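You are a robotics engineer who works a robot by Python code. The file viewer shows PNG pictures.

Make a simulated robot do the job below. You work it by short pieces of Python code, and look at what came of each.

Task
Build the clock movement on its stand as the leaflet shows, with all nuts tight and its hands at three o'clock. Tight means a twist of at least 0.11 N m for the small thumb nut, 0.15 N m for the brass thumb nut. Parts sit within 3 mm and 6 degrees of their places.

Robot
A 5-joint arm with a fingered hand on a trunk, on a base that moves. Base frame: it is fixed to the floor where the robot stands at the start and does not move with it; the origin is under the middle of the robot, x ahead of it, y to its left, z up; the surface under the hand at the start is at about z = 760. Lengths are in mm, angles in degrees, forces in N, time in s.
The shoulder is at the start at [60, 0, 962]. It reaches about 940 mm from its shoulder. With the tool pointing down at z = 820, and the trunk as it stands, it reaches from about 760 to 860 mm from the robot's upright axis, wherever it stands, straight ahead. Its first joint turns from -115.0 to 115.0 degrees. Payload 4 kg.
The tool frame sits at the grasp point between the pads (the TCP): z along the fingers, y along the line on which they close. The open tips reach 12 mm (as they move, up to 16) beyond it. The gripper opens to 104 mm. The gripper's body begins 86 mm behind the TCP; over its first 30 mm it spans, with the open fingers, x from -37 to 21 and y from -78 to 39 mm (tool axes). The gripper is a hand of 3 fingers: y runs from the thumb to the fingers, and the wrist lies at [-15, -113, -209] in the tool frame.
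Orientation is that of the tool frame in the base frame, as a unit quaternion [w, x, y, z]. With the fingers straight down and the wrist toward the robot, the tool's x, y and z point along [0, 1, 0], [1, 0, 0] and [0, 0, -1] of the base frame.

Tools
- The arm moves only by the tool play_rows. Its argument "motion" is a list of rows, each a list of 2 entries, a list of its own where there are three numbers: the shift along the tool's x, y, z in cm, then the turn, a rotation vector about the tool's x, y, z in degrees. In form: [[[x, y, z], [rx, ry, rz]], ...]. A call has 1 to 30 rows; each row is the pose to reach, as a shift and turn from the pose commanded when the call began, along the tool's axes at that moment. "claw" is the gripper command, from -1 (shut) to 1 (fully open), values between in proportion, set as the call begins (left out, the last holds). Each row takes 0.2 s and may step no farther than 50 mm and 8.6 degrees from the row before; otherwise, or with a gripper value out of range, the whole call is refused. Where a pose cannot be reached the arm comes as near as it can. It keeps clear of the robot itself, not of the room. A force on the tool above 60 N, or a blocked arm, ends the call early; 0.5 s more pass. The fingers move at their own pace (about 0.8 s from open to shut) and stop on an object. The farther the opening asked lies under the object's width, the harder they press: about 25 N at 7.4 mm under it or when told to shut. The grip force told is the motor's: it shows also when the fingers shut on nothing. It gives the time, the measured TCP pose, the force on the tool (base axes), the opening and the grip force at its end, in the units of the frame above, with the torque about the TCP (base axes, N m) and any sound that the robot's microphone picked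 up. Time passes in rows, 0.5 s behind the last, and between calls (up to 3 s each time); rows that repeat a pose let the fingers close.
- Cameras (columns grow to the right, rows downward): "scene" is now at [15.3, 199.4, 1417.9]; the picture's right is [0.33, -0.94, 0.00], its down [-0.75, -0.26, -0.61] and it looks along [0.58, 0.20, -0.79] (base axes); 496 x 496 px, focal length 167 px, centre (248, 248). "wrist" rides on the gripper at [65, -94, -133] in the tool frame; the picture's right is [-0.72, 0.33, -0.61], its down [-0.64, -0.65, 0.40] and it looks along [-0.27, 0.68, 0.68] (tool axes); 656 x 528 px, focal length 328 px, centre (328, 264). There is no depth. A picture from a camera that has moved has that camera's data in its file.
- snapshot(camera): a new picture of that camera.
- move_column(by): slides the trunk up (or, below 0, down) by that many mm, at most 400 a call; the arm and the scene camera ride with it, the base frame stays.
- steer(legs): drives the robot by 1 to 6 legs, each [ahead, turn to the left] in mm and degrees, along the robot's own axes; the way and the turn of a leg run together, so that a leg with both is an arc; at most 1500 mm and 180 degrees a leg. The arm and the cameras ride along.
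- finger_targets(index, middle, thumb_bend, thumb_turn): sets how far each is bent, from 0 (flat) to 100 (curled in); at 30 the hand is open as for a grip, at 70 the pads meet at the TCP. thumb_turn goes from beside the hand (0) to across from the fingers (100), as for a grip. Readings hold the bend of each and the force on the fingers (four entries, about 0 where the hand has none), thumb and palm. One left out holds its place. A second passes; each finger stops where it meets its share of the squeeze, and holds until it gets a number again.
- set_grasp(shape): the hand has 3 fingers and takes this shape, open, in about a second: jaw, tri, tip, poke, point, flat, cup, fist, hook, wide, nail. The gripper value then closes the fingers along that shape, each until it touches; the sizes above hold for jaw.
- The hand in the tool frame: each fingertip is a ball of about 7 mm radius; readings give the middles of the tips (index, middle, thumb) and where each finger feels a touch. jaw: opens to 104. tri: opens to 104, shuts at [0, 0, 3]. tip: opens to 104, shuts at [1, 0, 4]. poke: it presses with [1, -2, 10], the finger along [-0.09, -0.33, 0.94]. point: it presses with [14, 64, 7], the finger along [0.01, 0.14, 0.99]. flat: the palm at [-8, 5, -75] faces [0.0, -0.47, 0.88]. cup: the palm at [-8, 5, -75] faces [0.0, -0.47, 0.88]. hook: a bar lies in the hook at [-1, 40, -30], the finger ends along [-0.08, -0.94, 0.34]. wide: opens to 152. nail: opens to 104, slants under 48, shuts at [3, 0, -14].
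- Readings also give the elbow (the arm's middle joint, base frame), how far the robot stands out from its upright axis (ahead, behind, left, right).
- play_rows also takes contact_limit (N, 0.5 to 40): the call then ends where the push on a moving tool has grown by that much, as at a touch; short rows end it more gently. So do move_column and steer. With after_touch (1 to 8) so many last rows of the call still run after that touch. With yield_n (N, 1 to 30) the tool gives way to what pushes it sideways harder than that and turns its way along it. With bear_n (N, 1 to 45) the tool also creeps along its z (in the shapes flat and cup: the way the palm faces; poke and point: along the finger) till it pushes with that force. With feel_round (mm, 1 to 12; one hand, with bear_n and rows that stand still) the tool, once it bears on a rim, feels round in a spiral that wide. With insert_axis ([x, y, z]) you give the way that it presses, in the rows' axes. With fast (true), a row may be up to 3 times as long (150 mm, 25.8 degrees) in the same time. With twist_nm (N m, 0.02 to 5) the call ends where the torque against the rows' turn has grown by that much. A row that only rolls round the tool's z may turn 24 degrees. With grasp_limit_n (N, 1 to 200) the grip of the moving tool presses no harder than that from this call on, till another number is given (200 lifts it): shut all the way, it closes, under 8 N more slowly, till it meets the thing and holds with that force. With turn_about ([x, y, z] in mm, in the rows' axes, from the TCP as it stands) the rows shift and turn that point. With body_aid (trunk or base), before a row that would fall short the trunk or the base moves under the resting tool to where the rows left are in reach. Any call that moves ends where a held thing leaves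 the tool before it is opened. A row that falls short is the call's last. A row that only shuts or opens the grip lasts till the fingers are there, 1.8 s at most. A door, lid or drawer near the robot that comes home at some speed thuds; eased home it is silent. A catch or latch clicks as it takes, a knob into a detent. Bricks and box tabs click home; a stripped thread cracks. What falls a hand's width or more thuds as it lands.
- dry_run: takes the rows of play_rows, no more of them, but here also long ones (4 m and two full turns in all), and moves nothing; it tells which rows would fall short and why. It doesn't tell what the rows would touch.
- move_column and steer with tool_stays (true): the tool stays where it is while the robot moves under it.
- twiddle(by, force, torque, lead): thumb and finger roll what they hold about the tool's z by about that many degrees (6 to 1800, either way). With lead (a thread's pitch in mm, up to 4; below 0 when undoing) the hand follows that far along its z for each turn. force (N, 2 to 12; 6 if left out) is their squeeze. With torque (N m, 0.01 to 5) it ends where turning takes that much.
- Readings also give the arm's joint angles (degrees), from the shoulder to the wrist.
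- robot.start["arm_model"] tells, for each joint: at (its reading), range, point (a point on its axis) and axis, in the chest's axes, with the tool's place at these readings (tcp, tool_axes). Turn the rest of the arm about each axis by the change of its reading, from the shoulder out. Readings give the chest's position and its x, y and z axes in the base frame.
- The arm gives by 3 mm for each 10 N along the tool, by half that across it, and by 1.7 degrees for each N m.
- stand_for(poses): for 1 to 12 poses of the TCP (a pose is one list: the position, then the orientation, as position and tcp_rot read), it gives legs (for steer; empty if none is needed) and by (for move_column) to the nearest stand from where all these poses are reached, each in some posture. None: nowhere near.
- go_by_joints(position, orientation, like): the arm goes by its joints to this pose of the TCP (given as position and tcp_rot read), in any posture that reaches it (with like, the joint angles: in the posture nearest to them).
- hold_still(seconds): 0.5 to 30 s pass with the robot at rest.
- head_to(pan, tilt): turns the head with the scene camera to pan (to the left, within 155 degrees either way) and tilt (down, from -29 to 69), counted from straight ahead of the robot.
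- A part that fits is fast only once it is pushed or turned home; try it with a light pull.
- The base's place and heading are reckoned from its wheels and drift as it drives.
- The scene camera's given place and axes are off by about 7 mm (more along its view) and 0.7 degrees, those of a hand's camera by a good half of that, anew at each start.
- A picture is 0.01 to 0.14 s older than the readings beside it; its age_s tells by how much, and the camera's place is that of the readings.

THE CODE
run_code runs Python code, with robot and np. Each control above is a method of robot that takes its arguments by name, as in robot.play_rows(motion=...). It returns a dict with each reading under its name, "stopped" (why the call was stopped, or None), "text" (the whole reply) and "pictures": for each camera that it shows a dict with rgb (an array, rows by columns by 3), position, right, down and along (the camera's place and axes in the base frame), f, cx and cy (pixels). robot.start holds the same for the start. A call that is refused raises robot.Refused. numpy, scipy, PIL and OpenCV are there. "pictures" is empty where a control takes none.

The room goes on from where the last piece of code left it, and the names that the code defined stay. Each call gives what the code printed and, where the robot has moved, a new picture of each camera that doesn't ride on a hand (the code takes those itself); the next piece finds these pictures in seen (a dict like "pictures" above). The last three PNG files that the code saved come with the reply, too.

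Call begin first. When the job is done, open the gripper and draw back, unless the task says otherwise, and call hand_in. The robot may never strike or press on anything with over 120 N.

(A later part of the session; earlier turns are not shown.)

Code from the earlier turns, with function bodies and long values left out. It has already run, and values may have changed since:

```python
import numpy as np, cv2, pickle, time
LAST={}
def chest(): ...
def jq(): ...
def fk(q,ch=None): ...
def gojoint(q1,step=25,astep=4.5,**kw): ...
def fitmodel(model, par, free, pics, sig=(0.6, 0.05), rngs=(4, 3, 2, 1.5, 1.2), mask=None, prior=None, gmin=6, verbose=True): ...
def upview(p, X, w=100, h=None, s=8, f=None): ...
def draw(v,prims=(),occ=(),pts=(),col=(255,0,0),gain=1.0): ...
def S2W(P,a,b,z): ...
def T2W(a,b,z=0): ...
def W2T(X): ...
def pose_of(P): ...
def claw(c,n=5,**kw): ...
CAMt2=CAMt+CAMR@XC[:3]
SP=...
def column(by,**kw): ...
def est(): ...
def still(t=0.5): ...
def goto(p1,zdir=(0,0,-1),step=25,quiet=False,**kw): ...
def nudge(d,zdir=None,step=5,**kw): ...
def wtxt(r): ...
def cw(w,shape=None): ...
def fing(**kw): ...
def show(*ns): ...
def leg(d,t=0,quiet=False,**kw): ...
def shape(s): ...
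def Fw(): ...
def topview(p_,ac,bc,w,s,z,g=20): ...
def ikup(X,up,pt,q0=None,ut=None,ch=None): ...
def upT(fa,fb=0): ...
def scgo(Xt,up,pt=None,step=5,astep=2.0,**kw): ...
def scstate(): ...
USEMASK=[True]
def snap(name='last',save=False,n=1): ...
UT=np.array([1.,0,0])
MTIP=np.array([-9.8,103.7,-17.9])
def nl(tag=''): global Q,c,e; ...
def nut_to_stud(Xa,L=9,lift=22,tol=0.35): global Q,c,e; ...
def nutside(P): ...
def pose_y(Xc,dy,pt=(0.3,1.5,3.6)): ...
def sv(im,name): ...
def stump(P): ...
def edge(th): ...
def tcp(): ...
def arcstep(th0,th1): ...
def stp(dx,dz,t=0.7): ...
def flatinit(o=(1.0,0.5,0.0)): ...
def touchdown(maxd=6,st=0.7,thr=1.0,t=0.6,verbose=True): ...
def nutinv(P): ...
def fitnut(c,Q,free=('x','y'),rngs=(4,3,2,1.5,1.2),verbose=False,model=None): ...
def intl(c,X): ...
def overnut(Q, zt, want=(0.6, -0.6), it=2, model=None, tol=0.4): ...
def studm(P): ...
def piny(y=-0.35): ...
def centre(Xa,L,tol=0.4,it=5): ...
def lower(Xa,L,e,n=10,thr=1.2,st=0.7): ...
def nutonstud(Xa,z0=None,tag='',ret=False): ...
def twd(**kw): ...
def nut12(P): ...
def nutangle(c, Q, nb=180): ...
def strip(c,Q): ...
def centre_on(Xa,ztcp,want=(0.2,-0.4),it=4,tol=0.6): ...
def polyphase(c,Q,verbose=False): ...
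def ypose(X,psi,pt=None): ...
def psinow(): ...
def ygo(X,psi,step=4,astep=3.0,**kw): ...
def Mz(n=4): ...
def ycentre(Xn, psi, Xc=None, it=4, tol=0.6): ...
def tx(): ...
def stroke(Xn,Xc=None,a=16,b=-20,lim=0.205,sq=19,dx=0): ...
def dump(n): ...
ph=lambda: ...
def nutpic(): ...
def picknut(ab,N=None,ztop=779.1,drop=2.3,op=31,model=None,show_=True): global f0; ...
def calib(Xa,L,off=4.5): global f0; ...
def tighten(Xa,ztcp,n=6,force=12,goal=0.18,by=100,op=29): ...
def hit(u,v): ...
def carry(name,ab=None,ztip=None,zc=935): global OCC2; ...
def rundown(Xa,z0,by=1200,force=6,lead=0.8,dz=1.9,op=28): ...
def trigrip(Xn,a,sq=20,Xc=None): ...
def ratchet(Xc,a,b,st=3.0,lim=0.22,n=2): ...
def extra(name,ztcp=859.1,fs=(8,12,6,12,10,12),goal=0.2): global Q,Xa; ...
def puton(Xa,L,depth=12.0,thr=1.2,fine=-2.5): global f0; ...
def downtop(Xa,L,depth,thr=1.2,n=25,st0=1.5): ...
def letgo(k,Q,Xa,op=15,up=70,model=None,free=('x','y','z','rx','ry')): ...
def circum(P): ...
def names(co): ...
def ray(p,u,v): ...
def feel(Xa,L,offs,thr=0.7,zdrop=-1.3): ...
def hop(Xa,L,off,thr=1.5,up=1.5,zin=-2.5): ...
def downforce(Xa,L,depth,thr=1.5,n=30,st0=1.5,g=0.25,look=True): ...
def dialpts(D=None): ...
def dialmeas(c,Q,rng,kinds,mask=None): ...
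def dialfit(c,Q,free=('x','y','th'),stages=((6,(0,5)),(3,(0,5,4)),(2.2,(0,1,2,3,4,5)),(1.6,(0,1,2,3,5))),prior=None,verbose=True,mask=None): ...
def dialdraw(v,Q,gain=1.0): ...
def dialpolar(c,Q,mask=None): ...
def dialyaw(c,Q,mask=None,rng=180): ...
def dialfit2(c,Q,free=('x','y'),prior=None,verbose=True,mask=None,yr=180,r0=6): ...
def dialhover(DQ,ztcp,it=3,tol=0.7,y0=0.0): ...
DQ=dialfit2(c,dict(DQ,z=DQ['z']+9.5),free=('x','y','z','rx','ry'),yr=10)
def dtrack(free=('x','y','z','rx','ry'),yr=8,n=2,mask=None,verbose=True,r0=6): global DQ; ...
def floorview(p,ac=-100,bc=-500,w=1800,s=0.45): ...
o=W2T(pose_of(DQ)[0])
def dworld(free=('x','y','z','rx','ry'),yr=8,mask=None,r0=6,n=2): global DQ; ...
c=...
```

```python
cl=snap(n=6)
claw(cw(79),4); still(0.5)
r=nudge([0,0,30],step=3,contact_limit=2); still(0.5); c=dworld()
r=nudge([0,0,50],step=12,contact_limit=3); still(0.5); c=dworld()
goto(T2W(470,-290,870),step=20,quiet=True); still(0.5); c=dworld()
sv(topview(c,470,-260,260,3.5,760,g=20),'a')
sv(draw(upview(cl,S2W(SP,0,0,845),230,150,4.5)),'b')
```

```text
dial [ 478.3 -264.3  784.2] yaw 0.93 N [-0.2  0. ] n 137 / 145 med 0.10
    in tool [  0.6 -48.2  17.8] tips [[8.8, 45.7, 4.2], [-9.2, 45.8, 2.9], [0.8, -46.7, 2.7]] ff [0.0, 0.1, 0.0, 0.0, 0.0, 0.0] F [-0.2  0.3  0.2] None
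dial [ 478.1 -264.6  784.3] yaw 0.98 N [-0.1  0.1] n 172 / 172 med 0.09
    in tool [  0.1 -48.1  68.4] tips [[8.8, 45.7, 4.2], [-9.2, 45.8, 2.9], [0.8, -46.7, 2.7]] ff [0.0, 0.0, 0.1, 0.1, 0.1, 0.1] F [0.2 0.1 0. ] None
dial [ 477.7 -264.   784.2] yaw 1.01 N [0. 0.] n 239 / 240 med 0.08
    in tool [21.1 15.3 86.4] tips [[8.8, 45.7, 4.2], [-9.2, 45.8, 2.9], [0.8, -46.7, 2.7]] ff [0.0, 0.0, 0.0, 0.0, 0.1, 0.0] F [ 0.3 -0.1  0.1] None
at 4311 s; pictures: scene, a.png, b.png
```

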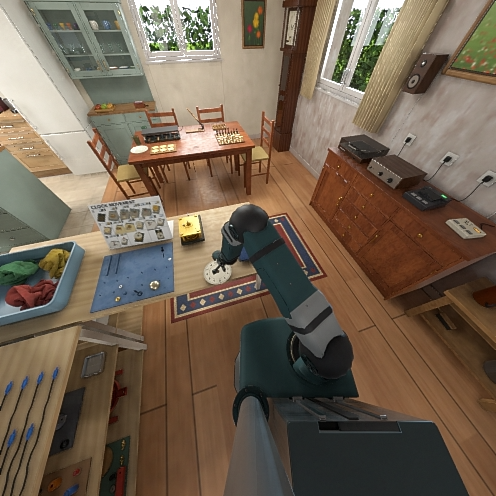

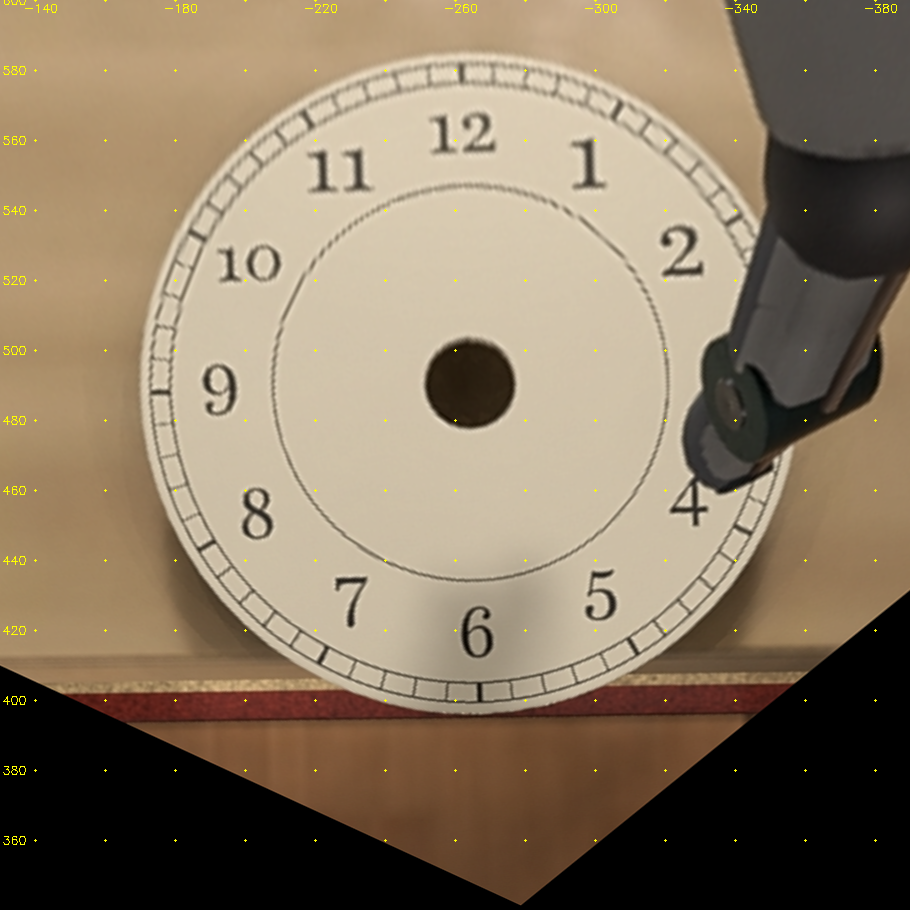

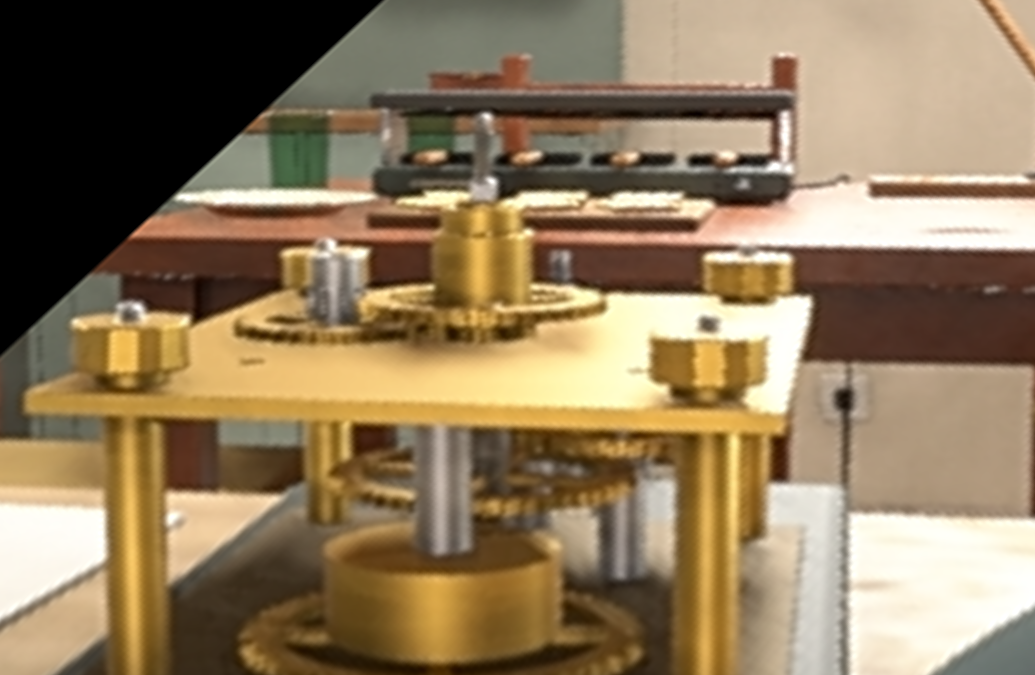

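```python
CT=np.array([0.7,137.,-13.]); UPV=np.array([0,0,1.]); FD=np.array([0,0.75,0.66])
DC=pose_of(DQ)[0]-[0,0,1.05]
ch0,C0=chest()
def scinfo(X,dz=0,bT=None,up=UPV,pt=None):
    ch=(ch0+[0,0,dz]+(0 if bT is None else bT),C0)
    q,e=ikup(X,up,CT if pt is None else pt,q0=np.array([-45,70,100,-80,90.]),ch=ch); P,R=fk(q,ch); d=W2T(R@FD)
    print(q.round(1),'e %.1f'%e,'dir %.1f'%np.degrees(np.arctan2(d[1],d[0])),'wrist',W2T(P+R@[-15,-113,-209]).round(0),'mtip',W2T(P+R@MTIP).round(0))
    return q,R
for dz in (-100,-150,-200,-250):
    print(dz); q,R=scinfo(DC,dz); scinfo(DC-90*R@FD,dz); scinfo(DC-90*R@FD+[0,0,150],dz); scinfo(S2W(SP,0,0,868),dz,bT=T2W(139,-39,0)); scinfo(S2W(SP,0,0,930),dz,bT=T2W(139,-39,0))
```

```text
-100
[ -47.5   89.3  108.7 -108.    90. ] e 0.0 dir 19.8 wrist [ 173. -355.  767.] mtip [ 445. -256.  773.]
[ -49.2   89.2  120.3 -115.    90. ] e 32.7 dir 21.5 wrist [ 112. -385.  789.] mtip [ 380. -279.  772.]
[ -49.5   63.3  144.7 -115.    90.2] e 19.9 dir 21.7 wrist [ 102. -391.  938.] mtip [ 370. -283.  928.]
[-48.   85.9  62.8 -58.8  90. ] e 0.0 dir 20.3 wrist [ 558. -238.  852.] mtip [ 829. -137.  858.]
[-48.   75.9  72.3 -58.2  90. ] e 0.0 dir 20.3 wrist [ 558. -238.  914.] mtip [ 829. -137.  920.]
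-150
[ -47.5   80.9  117.2 -108.2   90. ] e 0.0 dir 19.8 wrist [ 173. -355.  767.] mtip [ 445. -256.  773.]
[ -49.3   80.1  129.7 -115.    90.1] e 33.2 dir 21.5 wrist [ 111. -386.  795.] mtip [ 379. -279.  776.]
[ -49.3   57.9  147.  -115.    89.7] e 17.5 dir 21.6 wrist [ 107. -388.  911.] mtip [ 375. -281.  917.]
[-48.   77.7  70.7 -58.4  90. ] e 0.0 dir 20.3 wrist [ 558. -238.  852.] mtip [ 829. -137.  858.]
[-48.   68.5  77.9 -56.4  90. ] e 0.0 dir 20.3 wrist [ 558. -238.  914.] mtip [ 829. -137.  920.]
-200
[ -47.5   72.2  124.9 -107.1   90. ] e 0.0 dir 19.8 wrist [ 173. -355.  767.] mtip [ 445. -256.  773.]
[ -49.3   71.4  137.8 -115.    90.3] e 28.8 dir 21.6 wrist [ 108. -388.  794.] mtip [ 376. -281.  778.]
[ -49.1   53.9  147.  -115.    88.8] e 40.0 dir 21.4 wrist [ 118. -382.  874.] mtip [ 386. -277.  901.]
[-48.   70.2  76.7 -56.9  90. ] e 0.0 dir 20.3 wrist [ 558. -238.  852.] mtip [ 829. -137.  858.]
[-48.   61.7  81.9 -53.6  90. ] e 0.0 dir 20.3 wrist [ 558. -238.  914.] mtip [ 829. -137.  920.]
-250
[ -47.5   63.   131.6 -104.6   90. ] e 0.0 dir 19.8 wrist [ 173. -355.  767.] mtip [ 445. -256.  773.]
[ -49.5   63.3  144.7 -115.    90.2] e 19.9 dir 21.7 wrist [ 102. -391.  788.] mtip [ 370. -283.  778.]
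[ -48.8   47.4  147.  -111.4   88.2] e 63.9 dir 21.0 wrist [ 134. -373.  849.] mtip [ 401. -270.  890.]
[-48.   63.3  81.1 -54.3  90. ] e 0.0 dir 20.3 wrist [ 558. -238.  852.] mtip [ 829. -137.  858.]
[-48.   55.3  84.7 -50.   90. ] e 0.0 dir 20.3 wrist [ 558. -238.  914.] mtip [ 829. -137.  920.]
at 4311 s; pictures: none, as the robot has not moved
```

```python
goto(T2W(470,-290,1080),step=30,quiet=True)
leg(-80,0); column(-150)
ch0,C0=chest()
shape('cup'); fing(index=0,middle=0,thumb_bend=76,thumb_turn=25)
q,R=scinfo(DC); scinfo(DC-90*R@FD); qh,Rh_=scinfo(DC-90*R@FD+[0,0,110])
print(jq(),W2T(est()[0]))
q0=jq()
for s in np.linspace(0,1,6):
    P,R_=fk(q0+(qh-q0)*s); print(W2T(P).round(0),'tip',W2T(P+R_@MTIP).round(0),'cam',W2T(P+R_@CAMt2).round(0))
```

```text
leg -80 0 -> [-184.1 -460.3  -15.8] moved 71.1 0.3 dt 1.3 None
chest [90.1, -359.3, 1101.9] None
{'index': 0, 'middle': 0, 'thumb_bend': 76, 'thumb_turn': 25} -> [0.0, 0.0, 77.0, 25.0] ff [0.1, 0.0, 0.0, 0.0, 0.0, 0.0] gf 0.0 tips [[12.6, 95.8, -23.8], [-10.7, 110.2, -23.7], [59.2, 32.9, -33.0]] touch None F [0.5, 0.0, -0.1] None
[-42.4  80.1 108.2 -98.3  90. ] e 0.0 dir 14.7 wrist [ 166. -327.  767.] mtip [ 446. -254.  773.]
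[ -44.3   82.7  120.5 -113.2   90. ] e 0.0 dir 16.6 wrist [  82. -360.  767.] mtip [ 358. -277.  773.]
[ -44.3   62.7  136.7 -109.4   90. ] e 0.0 dir 16.6 wrist [  82. -360.  877.] mtip [ 358. -277.  883.]
[-35.7  27.3 112.2   3.4   0. ] [ 396.7  -268.98  931.89]
[ 397. -269.  932.] tip [ 498. -243.  950.] cam [ 287. -240. 1065.]
[ 403. -237.  887.] tip [ 504. -239.  918.] cam [ 285. -220. 1015.]
[ 393. -214.  862.] tip [ 489. -242.  896.] cam [ 267. -216.  982.]
[ 366. -203.  855.] tip [ 457. -250.  882.] cam [ 233. -228.  965.]
[ 325. -204.  866.] tip [ 412. -263.  877.] cam [ 186. -257.  957.]
[ 272. -218.  892.] tip [ 358. -277.  883.] cam [ 131. -299.  956.]
at 4318 s; pictures: scene
```

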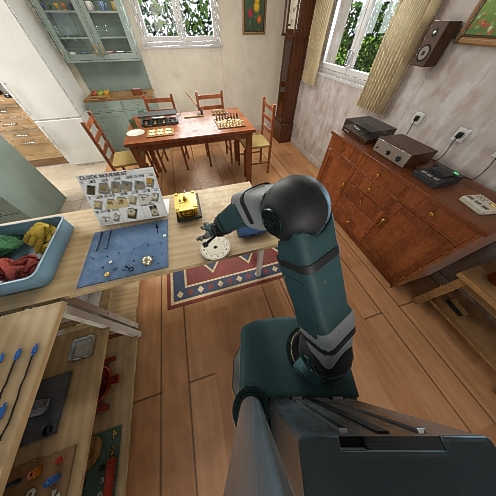

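```python
shape('cup'); r=gojoint(qh,step=25); still(0.6); print(wtxt(LAST)); scstate()
USEMASK[0]=True
c=snap(n=2); sv(c['rgb'],'a'); sv(c['rgb']*(c['mask'][:,:,None]>0).astype(np.uint8),'b')
```

```text
['ft_force: [0.5, 0.3, 0.3]', 'mean force: [0.02, 0.13, 0.05]', 'moment: [0.01, 0.0, 0.01]', 'grip_width: 60.1', 'grip_force: 0.0', 'shape: cup', 'bend: [0.0, 0.0, 75.0, 25.0]', 'finger forces: [0.1, 0.0, 0.0, 0.0, 0.0, 0.1]', 'fingertips: [[19.7, 96.1, -26.0], [-9.8, 109.8, -23.9], [54.6, 40.1, -35.4]]']
t4325 mtip [ 359.8 -286.8  881.8] tilt [0.1 0.3] dir 16.6 F [0.1 0.1 0. ] ff [0.1, 0.0, 0.0, 0.1] touch None tips [[19.7, 96.1, -26.0], [-9.8, 109.8, -23.9], [54.6, 40.1, -35.4]] wrist [  80. -362.  877.]
at 4325 s; pictures: scene, a.png, b.png
```

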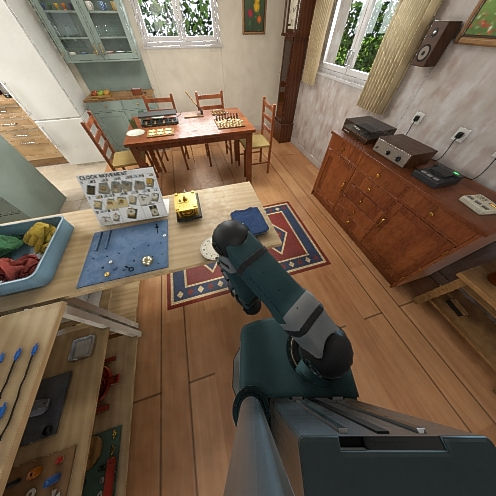

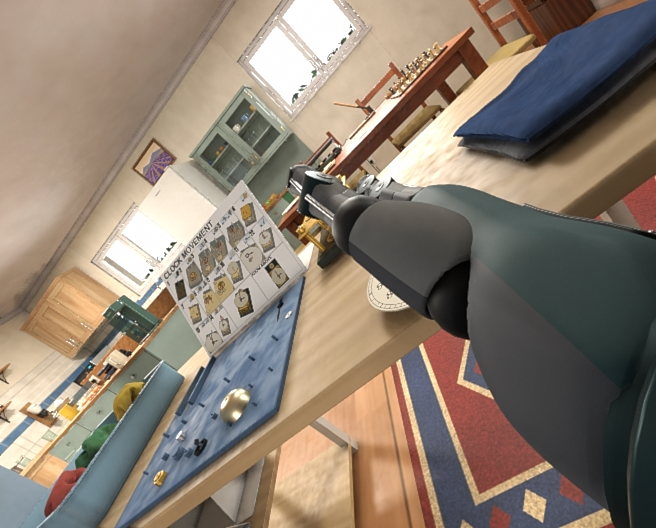

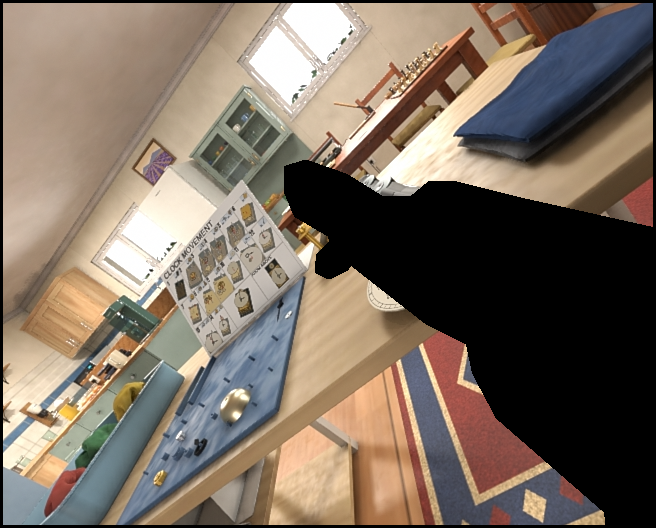

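```python
fdir=est()[1]@FD; left=np.cross(UPV,fdir)
scgo(DC-70*fdir-120*left+[0,0,110],UPV,pt=CT,step=20); still(0.6)
c=snap(n=3)
best=max((dialfit2(c,dict(DQ,x=DQ['x']+dx,y=DQ['y']+dy_,rx=0,ry=0),verbose=False,yr=6) | {'n':dialfit.n} for dx in (-8,0,8) for dy_ in (-8,0,8)),key=lambda q:q['n'])
DQ=dialfit2(c,best,yr=6); DQz=dialfit2(c,DQ,free=('x','y','z'),yr=0); DQ6=dialfit2(c,DQ,free=('x','y','z','rx','ry'),yr=0)
sv(dialdraw(upview(c,pose_of(DQ)[0],220,130,4.5),DQ),'a')
```

```text
dial [ 480.9 -262.7  784.2] yaw 1.03 N [0. 0.] n 157 / 160 med 0.17
dial [ 479.1 -263.5  785.7] yaw 0.99 N [0. 0.] n 170 / 171 med 0.10
dial [ 479.  -263.5  785.7] yaw 1.00 N [ 0.1 -0. ] n 171 / 171 med 0.09
at 4327 s; pictures: scene, a.png
```

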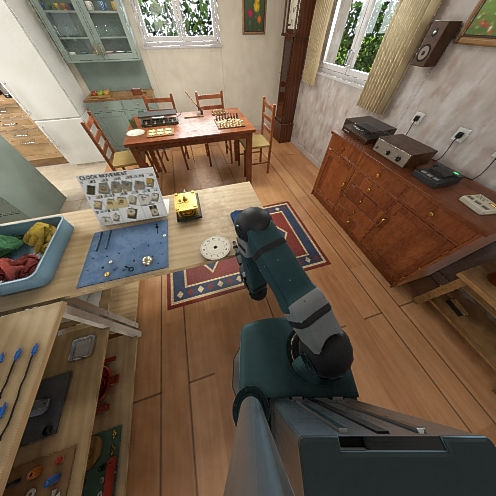

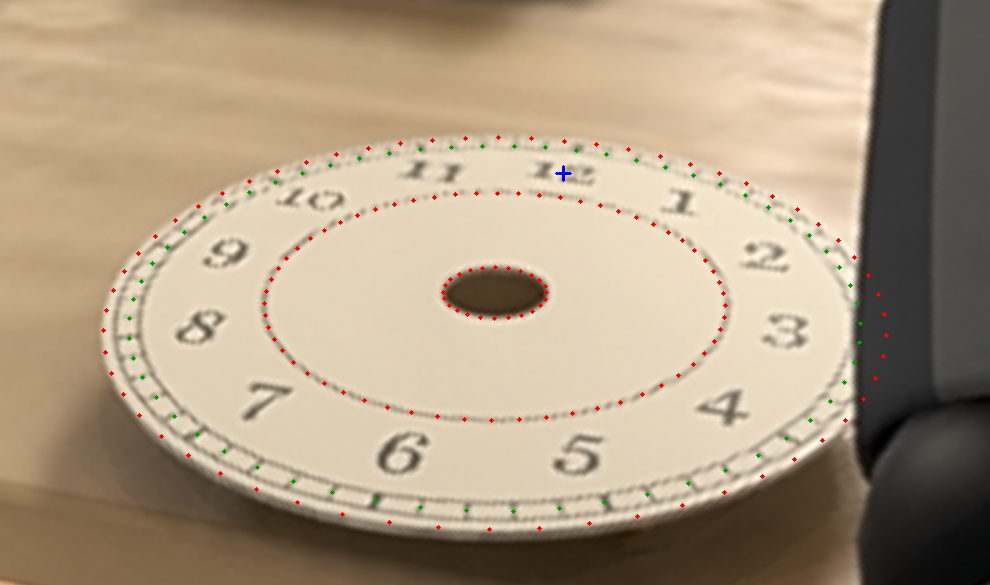

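```python
DQ=DQz; DC=pose_of(DQ)[0]-[0,0,1.05]
scgo(DC-95*fdir-100*left+[0,0,25],UPV,pt=CT,step=15,contact_limit=4); still(0.6); scstate()
c=snap(n=3); DQ=dialfit2(c,DQ,free=('x','y','z'),yr=0,r0=4); print(intl(c,pose_of(DQ)[0]))
im0=dialdraw(upview(c,pose_of(DQ)[0],220,90,4.5),DQ)
DC=pose_of(DQ)[0]-[0,0,1.05]
scgo(DC-95*fdir+[0,0,-1.5],UPV,pt=CT,step=12,contact_limit=4); still(0.6); scstate()
c=snap(n=3); Dt=dialfit2(c,DQ,free=('z',),yr=0,r0=3); print(intl(c,pose_of(Dt)[0]))
sv(np.vstack([im0,dialdraw(upview(c,pose_of(DQ)[0],220,90,4.5),DQ)]),'a')
```

```text
t4332 mtip [ 388.  -380.6  800.3] tilt [-0.2  0.3] dir 5.8 F [-0.5 -0.1 -0. ] ff [0.0, 0.0, 0.0, 0.0] touch None tips [[19.7, 96.1, -26.0], [-9.8, 109.8, -23.9], [54.6, 40.1, -35.4]] wrist [  99. -402.  794.]
dial [ 480.2 -263.7  785.1] yaw 1.03 N [0. 0.] n 59 / 59 med 0.11
[-23.91 117.24 125.22]
t4337 mtip [ 359.9 -289.9  771.4] tilt [0.1 0.2] dir 16.3 F [0.1 0.1 0.2] ff [0.0, 0.0, 0.0, 0.0] touch None tips [[19.7, 96.1, -26.0], [-9.8, 109.8, -23.9], [54.6, 40.1, -35.4]] wrist [  80. -363.  767.]
dial [ 480.2 -263.7  785. ] yaw 1.03 N [0. 0.] n 14 / 15 med 0.19
[  4.65 208.11  50.93]
at 4337 s; pictures: scene, a.png
```

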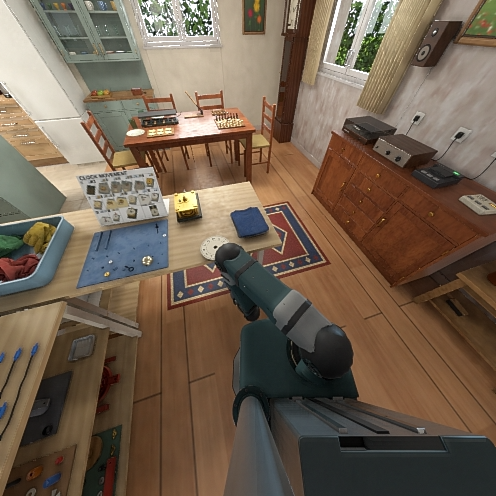

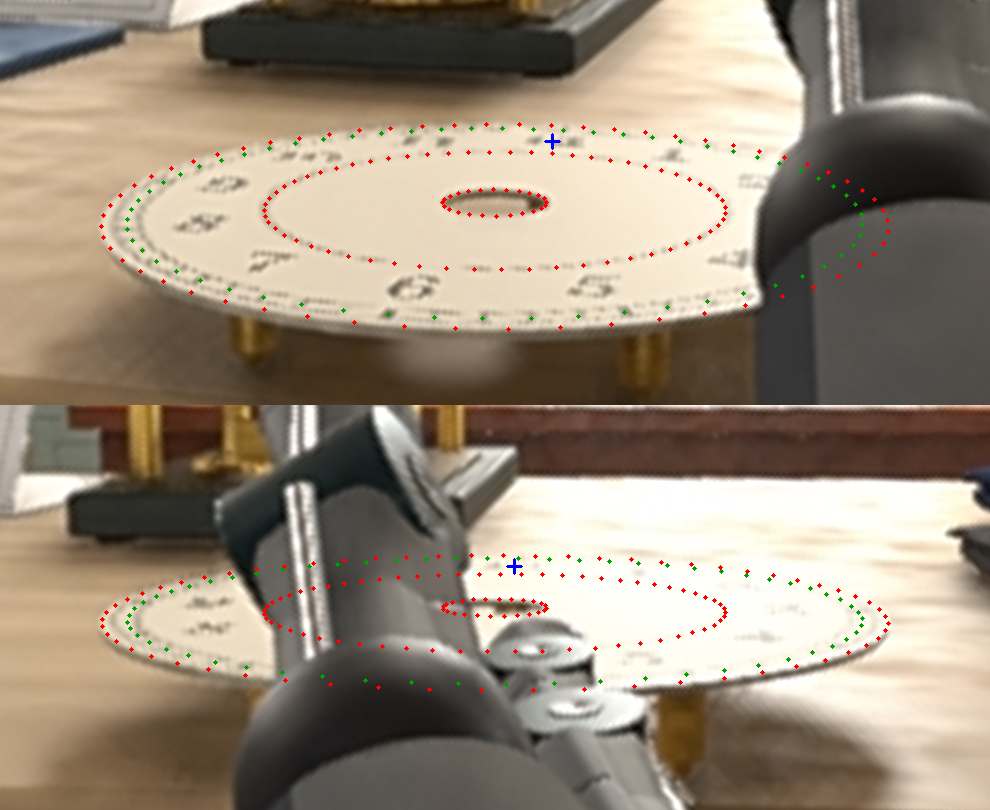

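```python
DQ.update(r=84.9,rh=11.55)
def rim(P):
    o,R=pose_of(P); return [('circ',o,84.9,120,R)],[]
def lowlook(free=('x','y','z'),prior=None,n=2):
    c=snap(n=n); Q,_=fitmodel(rim,DQ,list(free),[c],sig=None,rngs=(3,2,1.5,1.2),prior=prior or dict(x=5,y=5,z=1),verbose=False)
    print('   rim',W2T(pose_of(Q)[0]).round(1),'in tool',intl(c,pose_of(Q)[0]).round(1),'n',fitmodel.data[0][0].sum(),'med %.2f'%fitmodel.med,'ff',LAST['finger forces'][:2],LAST.get('touch'),'F',Fw().round(1))
    return c,Q
ims=[]
for back,dz in ((70,-0.8),(50,-0.3),(35,0.2),(22,0.5)):
    r=scgo(DC-back*fdir+[0,0,dz],UPV,pt=CT,step=4); still(0.6); c,Qr=lowlook()
    ims.append(draw(upview(c,pose_of(DQ)[0],220,56,4.5),*rim(DQ)))
    if LAST.get('touch'): break
sv(np.vstack(ims),'a')
```

```text
rim [ 478.6 -263.8  785.4] in tool [  4.1 187.9  33.6] n 62 med 0.10 ff [0.1, 0.1] None F [-0.1  0.2  0.1]
   rim [ 478.8 -263.8  785.5] in tool [  4.6 173.1  20.4] n 61 med 0.22 ff [0.1, 0.0] None F [ 0.1  0.1 -0.1]
   rim [ 479.3 -263.8  785.2] in tool [  3.2 162.6  11.2] n 62 med 0.23 ff [0.1, 0.1] None F [-0.   0.2 -0.1]
   rim [ 479.1 -264.2  784.7] in tool [  4.  153.3   2.4] n 60 med 0.21 ff [0.0, 0.1] None F [-0.1 -0.2  0.3]
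at 4345 s; pictures: scene, a.png
```

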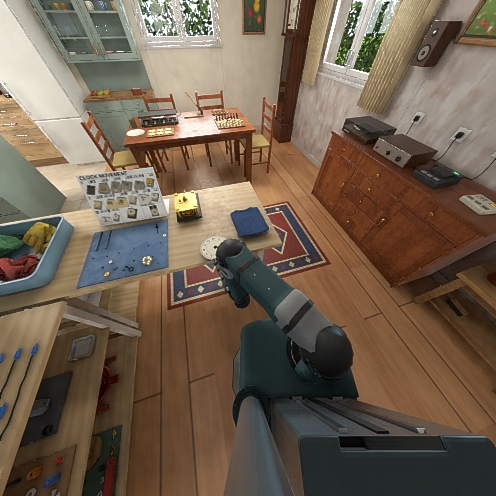

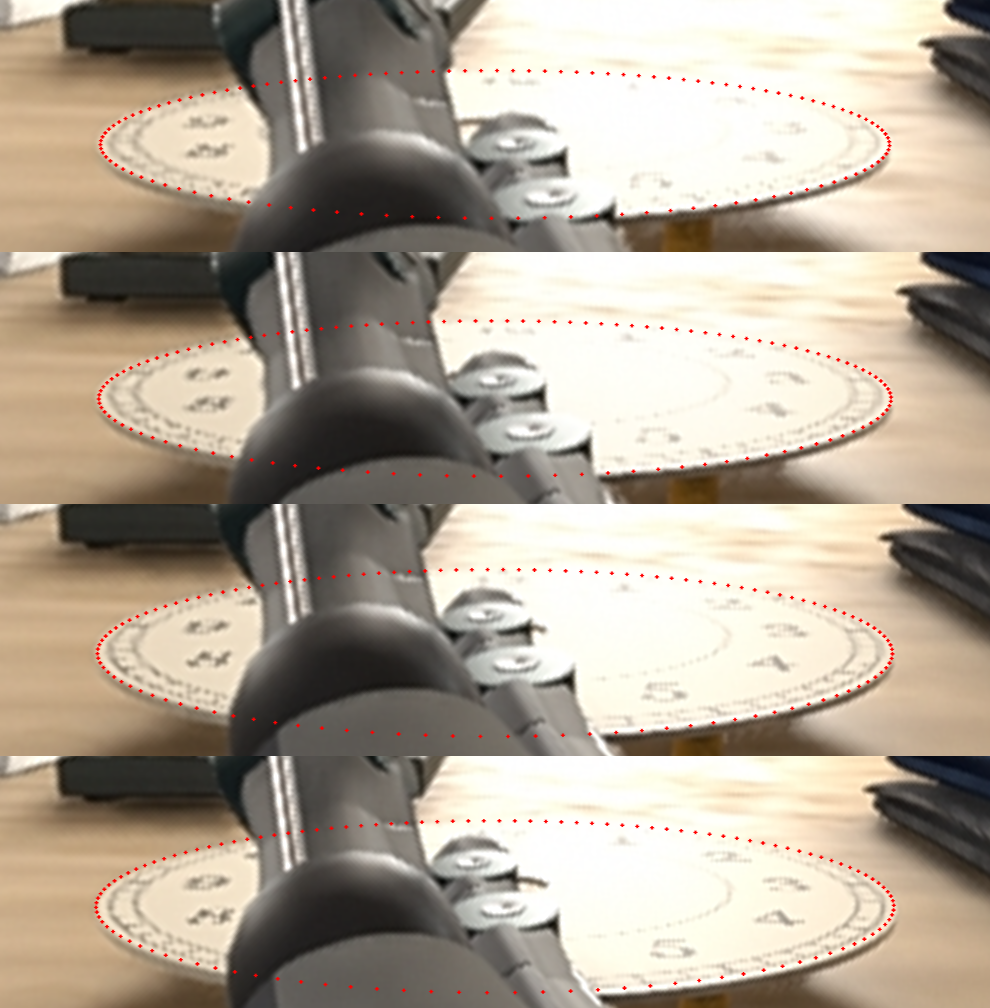

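```python
ims=[]
for back,dz in ((20,2.2),(12,2.4),(6,2.4),(1,2.4)):
    r=scgo(DC-back*fdir+[0,0,dz],UPV,pt=CT,step=3); still(0.6); c,Qr=lowlook()
    ims.append(draw(upview(c,pose_of(DQ)[0],220,56,4.5),*rim(DQ)))
    if LAST.get('touch'): break
scstate()
sv(np.vstack(ims),'a')
```

```text
rim [ 479.  -264.   784.9] in tool [  2.1 150.7   0.7] n 61 med 0.21 ff [0.0, 0.0] None F [0.1 0.1 0. ]
   rim [ 479.  -264.1  784.9] in tool [  2.1 145.4  -4.7] n 65 med 0.17 ff [0.0, 0.0] None F [-0.2 -0.1  0.2]
   rim [ 479.  -264.   785.1] in tool [  1.5 140.8  -8.1] n 60 med 0.19 ff [0.1, 0.0] None F [0.2 0.  0.2]
   rim [ 479.4 -263.5  785.7] in tool [  1.8 137.1 -11.3] n 62 med 0.19 ff [0.0, 0.0] None F [-0.4 -0.2 -0.6]
t4350 mtip [ 449.9 -262.7  775. ] tilt [ 0.  -0.1] dir 14.6 F [-0.4 -0.2 -0.6] ff [0.0, 0.0, 0.0, 0.0] touch None tips [[19.7, 96.1, -26.0], [-9.8, 109.8, -23.9], [54.6, 40.1, -35.4]] wrist [ 168. -328.  770.]
at 4350 s; pictures: scene, a.png
```

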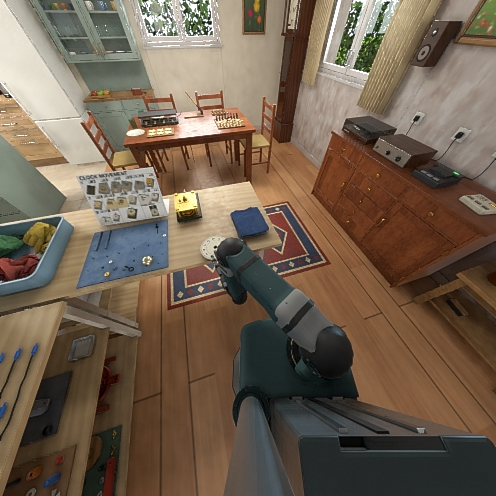

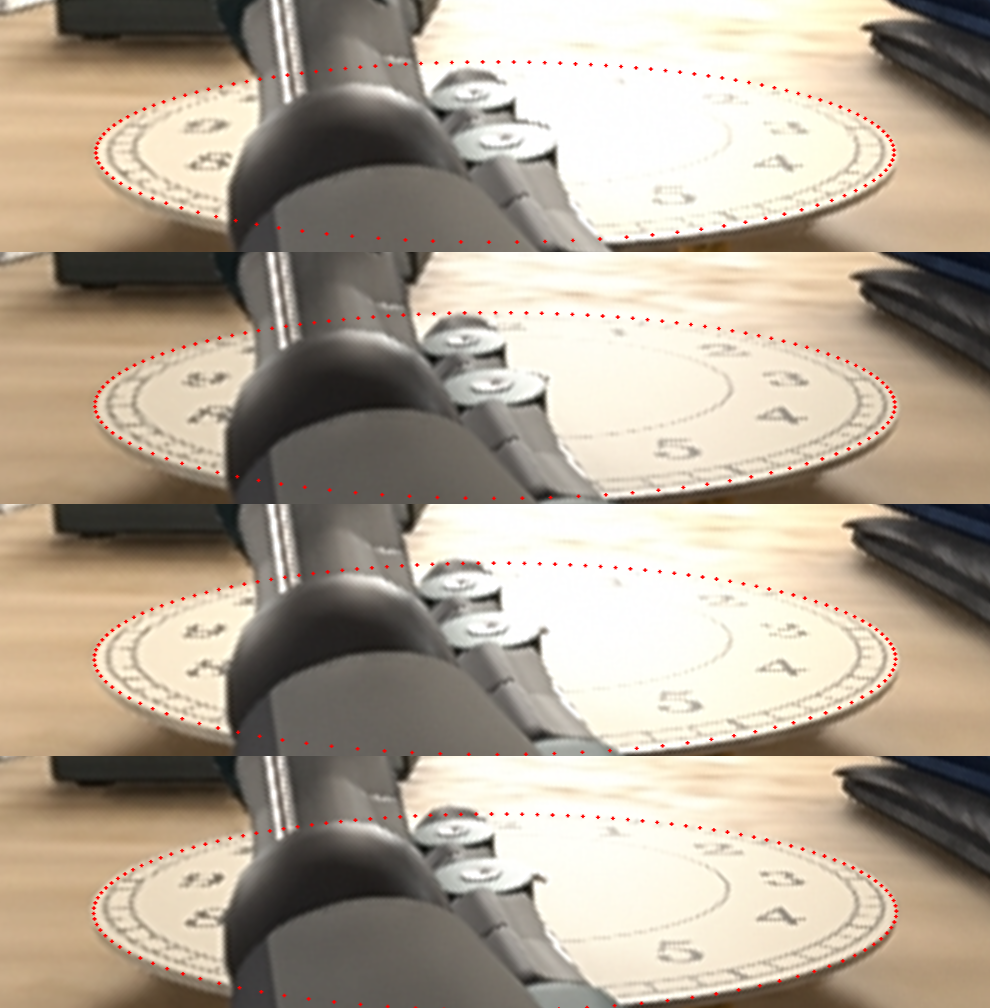

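```python
for n in ['scgo','scinfo','scstate','upT','fing','dtrack','dworld','dialfit2','dialdraw','still','snap']:
    try:
        print('#####',n); show(n)
    except Exception as e:
        print(n,'ERR',e)
```

```text
##### scgo
## scgo (Xt, up, pt=None, step=5, astep=2.0, **kw) r=runposes(*(scpath(Xt,up,pt,step,astep)),**{}+kw); ifnot ('short' in r['text']) ->L114; print('SHORT',wtxt(r)[:2]); L114:; return r 

##### scinfo
## scinfo (X, dz=0, bT=None, up=array([0., 0., 1.]), pt=None) NOT_NONE bT ->L34; <0>->L36; L34:; L36:; ch=(((ch0+[0,0,dz])+bT),C0); NOT_NONE pt ->L84; <CT>->L86; L84:; L86:; q=ikup(X,up,pt,q0=np.array([]+(-45, 70, 100, -80, 90.0)),ch=ch)#0; e=#1; P=fk(q,ch)#0; R=#1; d=W2T((R@FD)); print(q.round(1),('e %.1f'%e),('dir %.1f'%np.degrees(np.arctan2(d[1],d[0]))),'wrist',W2T((P+(R@[]+(-15, -113, -209)))).round(0),'mtip',W2T((P+(R@MTIP))).round(0)); return (q,R) 

##### scstate
## scstate () P=est()#0; R=#1; tip=np.array(LAST['fingertips'][1]); u=W2T((R@UT)); d=W2T((R@[]+(0, 0.75, 0.66))); L540:; i=each((0, 1, 4, 5)); app LAST['finger forces'][i]; ->L540; L574:; []; i='ff'; ?(print,('t%.0f mtip'%LAST['clock']),W2T((P+(R@tip))).round(1),'tilt',np.degrees(np.arctan((u[:2]/u[2]))).round(1),('dir %.1f'%np.degrees(np.arctan2(d[1],d[0]))),'F',Fw().round(1),i,'touch',LAST.get('touch'),'tips',LAST['fingertips'],'wrist',W2T((P+(R@[]+(-15, -113, -209)))).round(0)); return None; ?; i=?; RERAISE  

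##### upT
## upT (fa, fb=0) v=T2W(np.tan(np.radians(fa)),np.tan(np.radians(fb)),1); return (v/np.linalg.norm(v)) 

##### fing
## fing (**kw) r=upd(robot.finger_targets(*(),**{}+kw)); print(kw,'->',r['bend'],'ff',r['finger forces'],'gf',r['grip_force'],'tips',r['fingertips'],'touch',r.get('touch'),'F',r['ft_force'],r['stopped']); return r 

##### dtrack
## dtrack (free=('x', 'y', 'z', 'rx', 'ry'), yr=8, n=2, mask=None, verbose=True, r0=6) c=snap(n=n); DQ=dialfit2(c,heldpar(c),free=free,yr=yr,mask=mask,verbose=verbose,r0=r0); sethold(dial,DQ,c); ifnot verbose ->L318; print('    in hand',HELD['o'].round(1),'N',HELD['R'][(:,2)].round(3),'ff',LAST['finger forces'],'F',Fw().round(1)); L318:; return c 

##### dworld
## dworld (free=('x', 'y', 'z', 'rx', 'ry'), yr=8, mask=None, r0=6, n=2) c=snap(n=n); DQ=dialfit2(c,DQ,free=free,yr=yr,mask=mask,r0=r0); print('    in tool',intl(c,pose_of(DQ)[0]).round(1),'tips',LAST['fingertips'],'ff',LAST['finger forces'],'F',Fw().round(1),LAST.get('touch')); return c 

##### dialfit2
## dialfit2 (c, Q, free=('x', 'y'), prior=None, verbose=True, mask=None, yr=180, r0=6) Q=_df(c,Q,free=free,stages=((r0,(0, 5)),(3, (0, 5, 4)),(2.2, (0, 1, 2, 4, 5))),prior=prior,verbose=False,mask=mask); ifnot yr ->L82; Q['th']=dialyaw(c,Q,mask,yr); L82:; ifnot (dialmeas(c,Q,2.0,(3,),mask)[0].shape[0]>=8) ->L176; <_df(c,Q,free=('th',),stages=((2.0, (3,)),),verbose=False,mask=mask)>->L178; L176:; L178:; Q=Q; th=Q['th']; Q=_df(c,Q,free=free,stages=((1.6, (0, 1, 2, 3, 5)),),prior=prior,verbose=verbose,mask=mask); return Q 

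##### dialdraw
## dialdraw (v, Q, gain=1.0) Pp=dialpts()#0; Nn=#1; K=#2; o=pose_of(Q)#0; R=#1; im=draw(v,gain=gain); L144:; u=each(zip(proj(v,(o+(Pp@R.T))),K))#0; k=#1; if (k in (0, 3, 4, 5)) ->L170; ->L144; L170:; if (abs(u).max()<5000) ->L232; ->L144; L232:; ifnot (k!=3) ->L336; <(255, 0, 0)>->L338; L336:; L338:; cv2.circle(im,(int(u[0]),int(u[1])),2,(0, 160, 0),-1); ->L144; L354:; ?; u=proj(v,(o+(R@[]+(65, 0, 0)))); cv2.drawMarker(im,(int(u[0]),int(u[1])),(0, 0, 255),cv2.MARKER_CROSS,14,2); return im 

##### still
## still (t=0.5) return upd(robot.hold_still(seconds=t)) 

##### snap
## snap (name='last', save=False, n=1) p=_snap0(name,save,n); ifnot USEMASK[0] ->L100; p['mask']=HMASK.copy(); L100:; return p
at 4350 s; pictures: none, as the robot has not moved
```

```python
still(0.5); scstate()
c=dworld()
sv(dialdraw(c,DQ),'a')
print(LAST['bend'])
for b in (25,35,39):
    fing(index=b)
c=dworld()
sv(dialdraw(c,DQ),'b')
print(DQ)
```

```text
t4351 mtip [ 449.9 -262.7  775. ] tilt [ 0.  -0.1] dir 14.6 F [-0.1 -0.4 -0.6] ff [0.1, 0.1, 0.0, 0.0] touch None tips [[19.7, 96.1, -26.0], [-9.8, 109.8, -23.9], [54.6, 40.1, -35.4]] wrist [ 168. -328.  770.]
dial [ 479.2 -263.5  785.9] yaw 1.17 N [-0.2  0.1] n 50 / 51 med 0.14
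    in tool [  2.1 136.9 -11.3] tips [[19.7, 96.1, -26.0], [-9.8, 109.8, -23.9], [54.6, 40.1, -35.4]] ff [0.1, 0.1, 0.1, 0.0, 0.0, 0.0] F [-0.1 -0.4 -0.6] None
[0.0, 0.0, 75.0, 25.0]
{'index': 25} -> [6.0, 0.0, 75.0, 25.0] ff [0.2, 0.1, 0.0, 0.0, 0.0, 0.0] gf 0.0 tips [[9.6, 90.1, -17.1], [-9.8, 109.8, -23.9], [54.6, 40.1, -35.4]] touch None F [-0.7, -0.5, 0.2] None
{'index': 35} -> [13.0, 0.0, 75.0, 25.0] ff [1.6, 0.1, 0.0, 0.0, 0.0, 0.0] gf 0.7 tips [[7.7, 81.8, -10.4], [-9.8, 109.8, -23.9], [54.6, 40.1, -35.4]] touch [[0.9, 73.2, -27.6], None, None] F [-0.6, -1.1, 1.6] None
{'index': 39} -> [14.0, 0.0, 75.0, 25.0] ff [1.0, 0.2, 0.0, 0.0, 0.1, 0.0] gf 0.4 tips [[8.2, 82.6, -10.3], [-9.8, 109.8, -23.9], [54.6, 40.1, -35.4]] touch [[2.0, 71.4, -27.5], None, None] F [0.8, -0.1, 0.9] None
dial [ 479.5 -263.4  785.8] yaw 1.19 N [-0.2  0.1] n 48 / 48 med 0.12
    in tool [  1.4 137.2 -10.9] tips [[8.2, 82.6, -10.3], [-9.8, 109.8, -23.9], [54.6, 40.1, -35.4]] ff [1.0, 0.2, 0.0, 0.0, 0.1, 0.0] F [ 0.2 -0.6  1.3] [[2.0, 71.4, -27.5], None, None]
{'x': np.float64(544.8658956987946), 'y': np.float64(-48.85852695739866), 'z': np.float64(785.81718187801), 'rx': np.float64(-0.05042503646975523), 'ry': np.float64(-0.19486841374396993), 'th': np.float64(25.496857359760718), 'n': np.int64(157), 'r': 84.9, 'rh': 11.55}
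at 4354 s; pictures: scene, a.png, b.png
```

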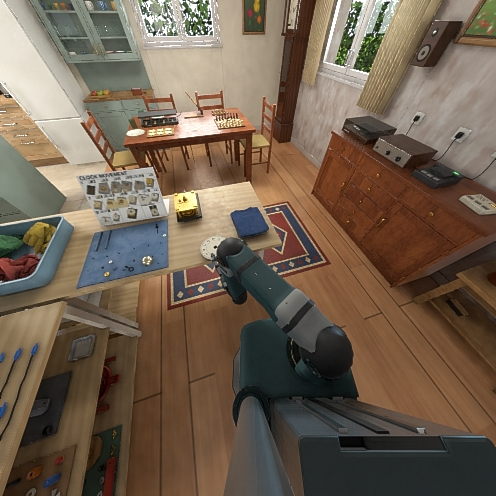

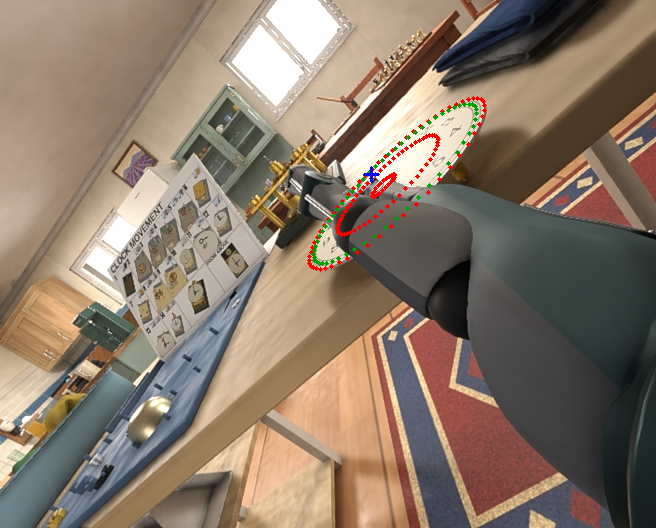

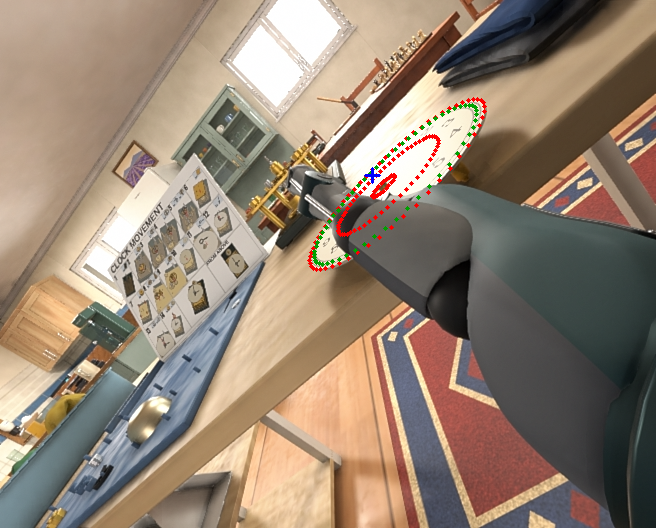

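```python
print(list(globals().keys())[-70:])
print(FD,UT,CT,MTIP)
fing(index=43)
P,R=est(); X0=P+R@CT; print(W2T(X0))
for dz,fa in ((2,0),(4,0),(6,0)):
    scgo(X0+[0,0,dz],upT(-fa),pt=CT,step=2)
    still(0.5); scstate()
    c=dworld()
sv(dialdraw(c,DQ),'a')
```

```text
['trigrip', 'extra', 'Q2', 'LM', 'XM', 'KWW', 'downtop', 'letgo', 'OCCM', 'ft', 'circum', 'LC', 'XARB', 'mine', 'num', 'CAN', 'OCCC', 'LH', 'XH', 'feel', 'hop', 'XH2', 'downforce', 'Q3', 'HOUR', 'fl', 'last', 'key', 'cd', 'DQ', 'DR', 'dialpts', 'dialmeas', 'dialfit', 'dialdraw', 'Pp', 'Nr', 'K', 'DQ2', 'dialpolar', 'dialyaw', '_df', 'dialfit2', 'DTPL', 'DQ3', 'a2', 'ok2', 'DQl', 'pts', 'Xs', 'dialhover', 'dtrack', 'dworld', 'cl', 'CT', 'UPV', 'DC', 'ch0', 'scinfo', 'qh', 'Rh_', 'fdir', 'left', 'DQz', 'DQ6', 'Dt', 'rim', 'lowlook', 'back', 'Qr']
[0.   0.75 0.66] [1. 0. 0.] [  0.7 137.  -13. ] [ -9.8 103.7 -17.9]
{'index': 43} -> [16.0, 0.0, 75.0, 25.0] ff [0.8, 0.0, 0.0, 0.0, 0.0, 0.0] gf 0.7 tips [[8.3, 78.1, -8.1], [-9.8, 109.8, -23.9], [54.6, 40.1, -35.4]] touch [[1.1, 68.6, -24.7], None, None] F [0.6, 0.1, 1.1] None
[ 478.94 -265.3   786.14]
t4356 mtip [ 449.3 -264.1  777.2] tilt [ 0.  -0.1] dir 14.5 F [-0.2  0.1 -0.9] ff [0.1, 0.7, 0.0, 0.0] touch [None, [-1.1, 69.8, -53.2], None] tips [[8.3, 78.1, -8.1], [-9.8, 109.8, -23.9], [54.6, 40.1, -35.4]] wrist [ 167. -328.  772.]
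dial [ 478.8 -264.   786.2] yaw 1.38 N [0.4 1. ] n 52 / 55 med 0.12
    in tool [  0.2 136.8  -9.9] tips [[8.3, 78.1, -8.1], [-9.8, 109.8, -23.9], [54.6, 40.1, -35.4]] ff [0.1, 0.7, 0.1, 0.0, 0.0, 0.0] F [-0.2  0.1 -0.9] [None, [-1.1, 69.8, -53.2], None]
t4358 mtip [ 449.2 -263.4  779. ] tilt [ 0.  -0.1] dir 14.6 F [ 0.2  0.1 -0.8] ff [0.0, 0.6, 0.0, 0.0] touch [None, [-1.1, 70.1, -52.5], None] tips [[8.3, 78.1, -8.1], [-9.8, 109.8, -23.9], [54.6, 40.1, -35.4]] wrist [ 167. -328.  774.]
dial [ 491.9 -263.6  782.9] yaw 7.88 N [-3.9  4.8] n 14 / 18 med 0.11
    in tool [ -5.4 148.4  -4.5] tips [[8.3, 78.1, -8.1], [-9.8, 109.8, -23.9], [54.6, 40.1, -35.4]] ff [0.0, 0.6, 0.0, 0.1, 0.0, 0.0] F [ 0.2  0.1 -0.8] [None, [-1.1, 70.1, -52.5], None]
t4359 mtip [ 448.9 -263.3  780.3] tilt [ 0.1 -0. ] dir 14.6 F [ 0.4  0.1 -0.3] ff [0.0, 0.8, 0.0, 0.0] touch [None, [-2.6, 95.9, -34.1], None] tips [[8.3, 78.1, -8.1], [-9.8, 109.8, -23.9], [54.6, 40.1, -35.4]] wrist [ 167. -328.  776.]
dial [ 477.4 -262.4  786.9] yaw 2.88 N [-1.2  7.4] n 21 / 24 med 0.13
    in tool [ -2.7 135.1  -9.6] tips [[8.3, 78.1, -8.1], [-9.8, 109.8, -23.9], [54.6, 40.1, -35.4]] ff [0.0, 0.8, 0.0, 0.1, 0.0, 0.0] F [ 0.4  0.1 -0.3] [None, [-2.6, 95.9, -34.1], None]
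at 4359 s; pictures: scene, a.png
```

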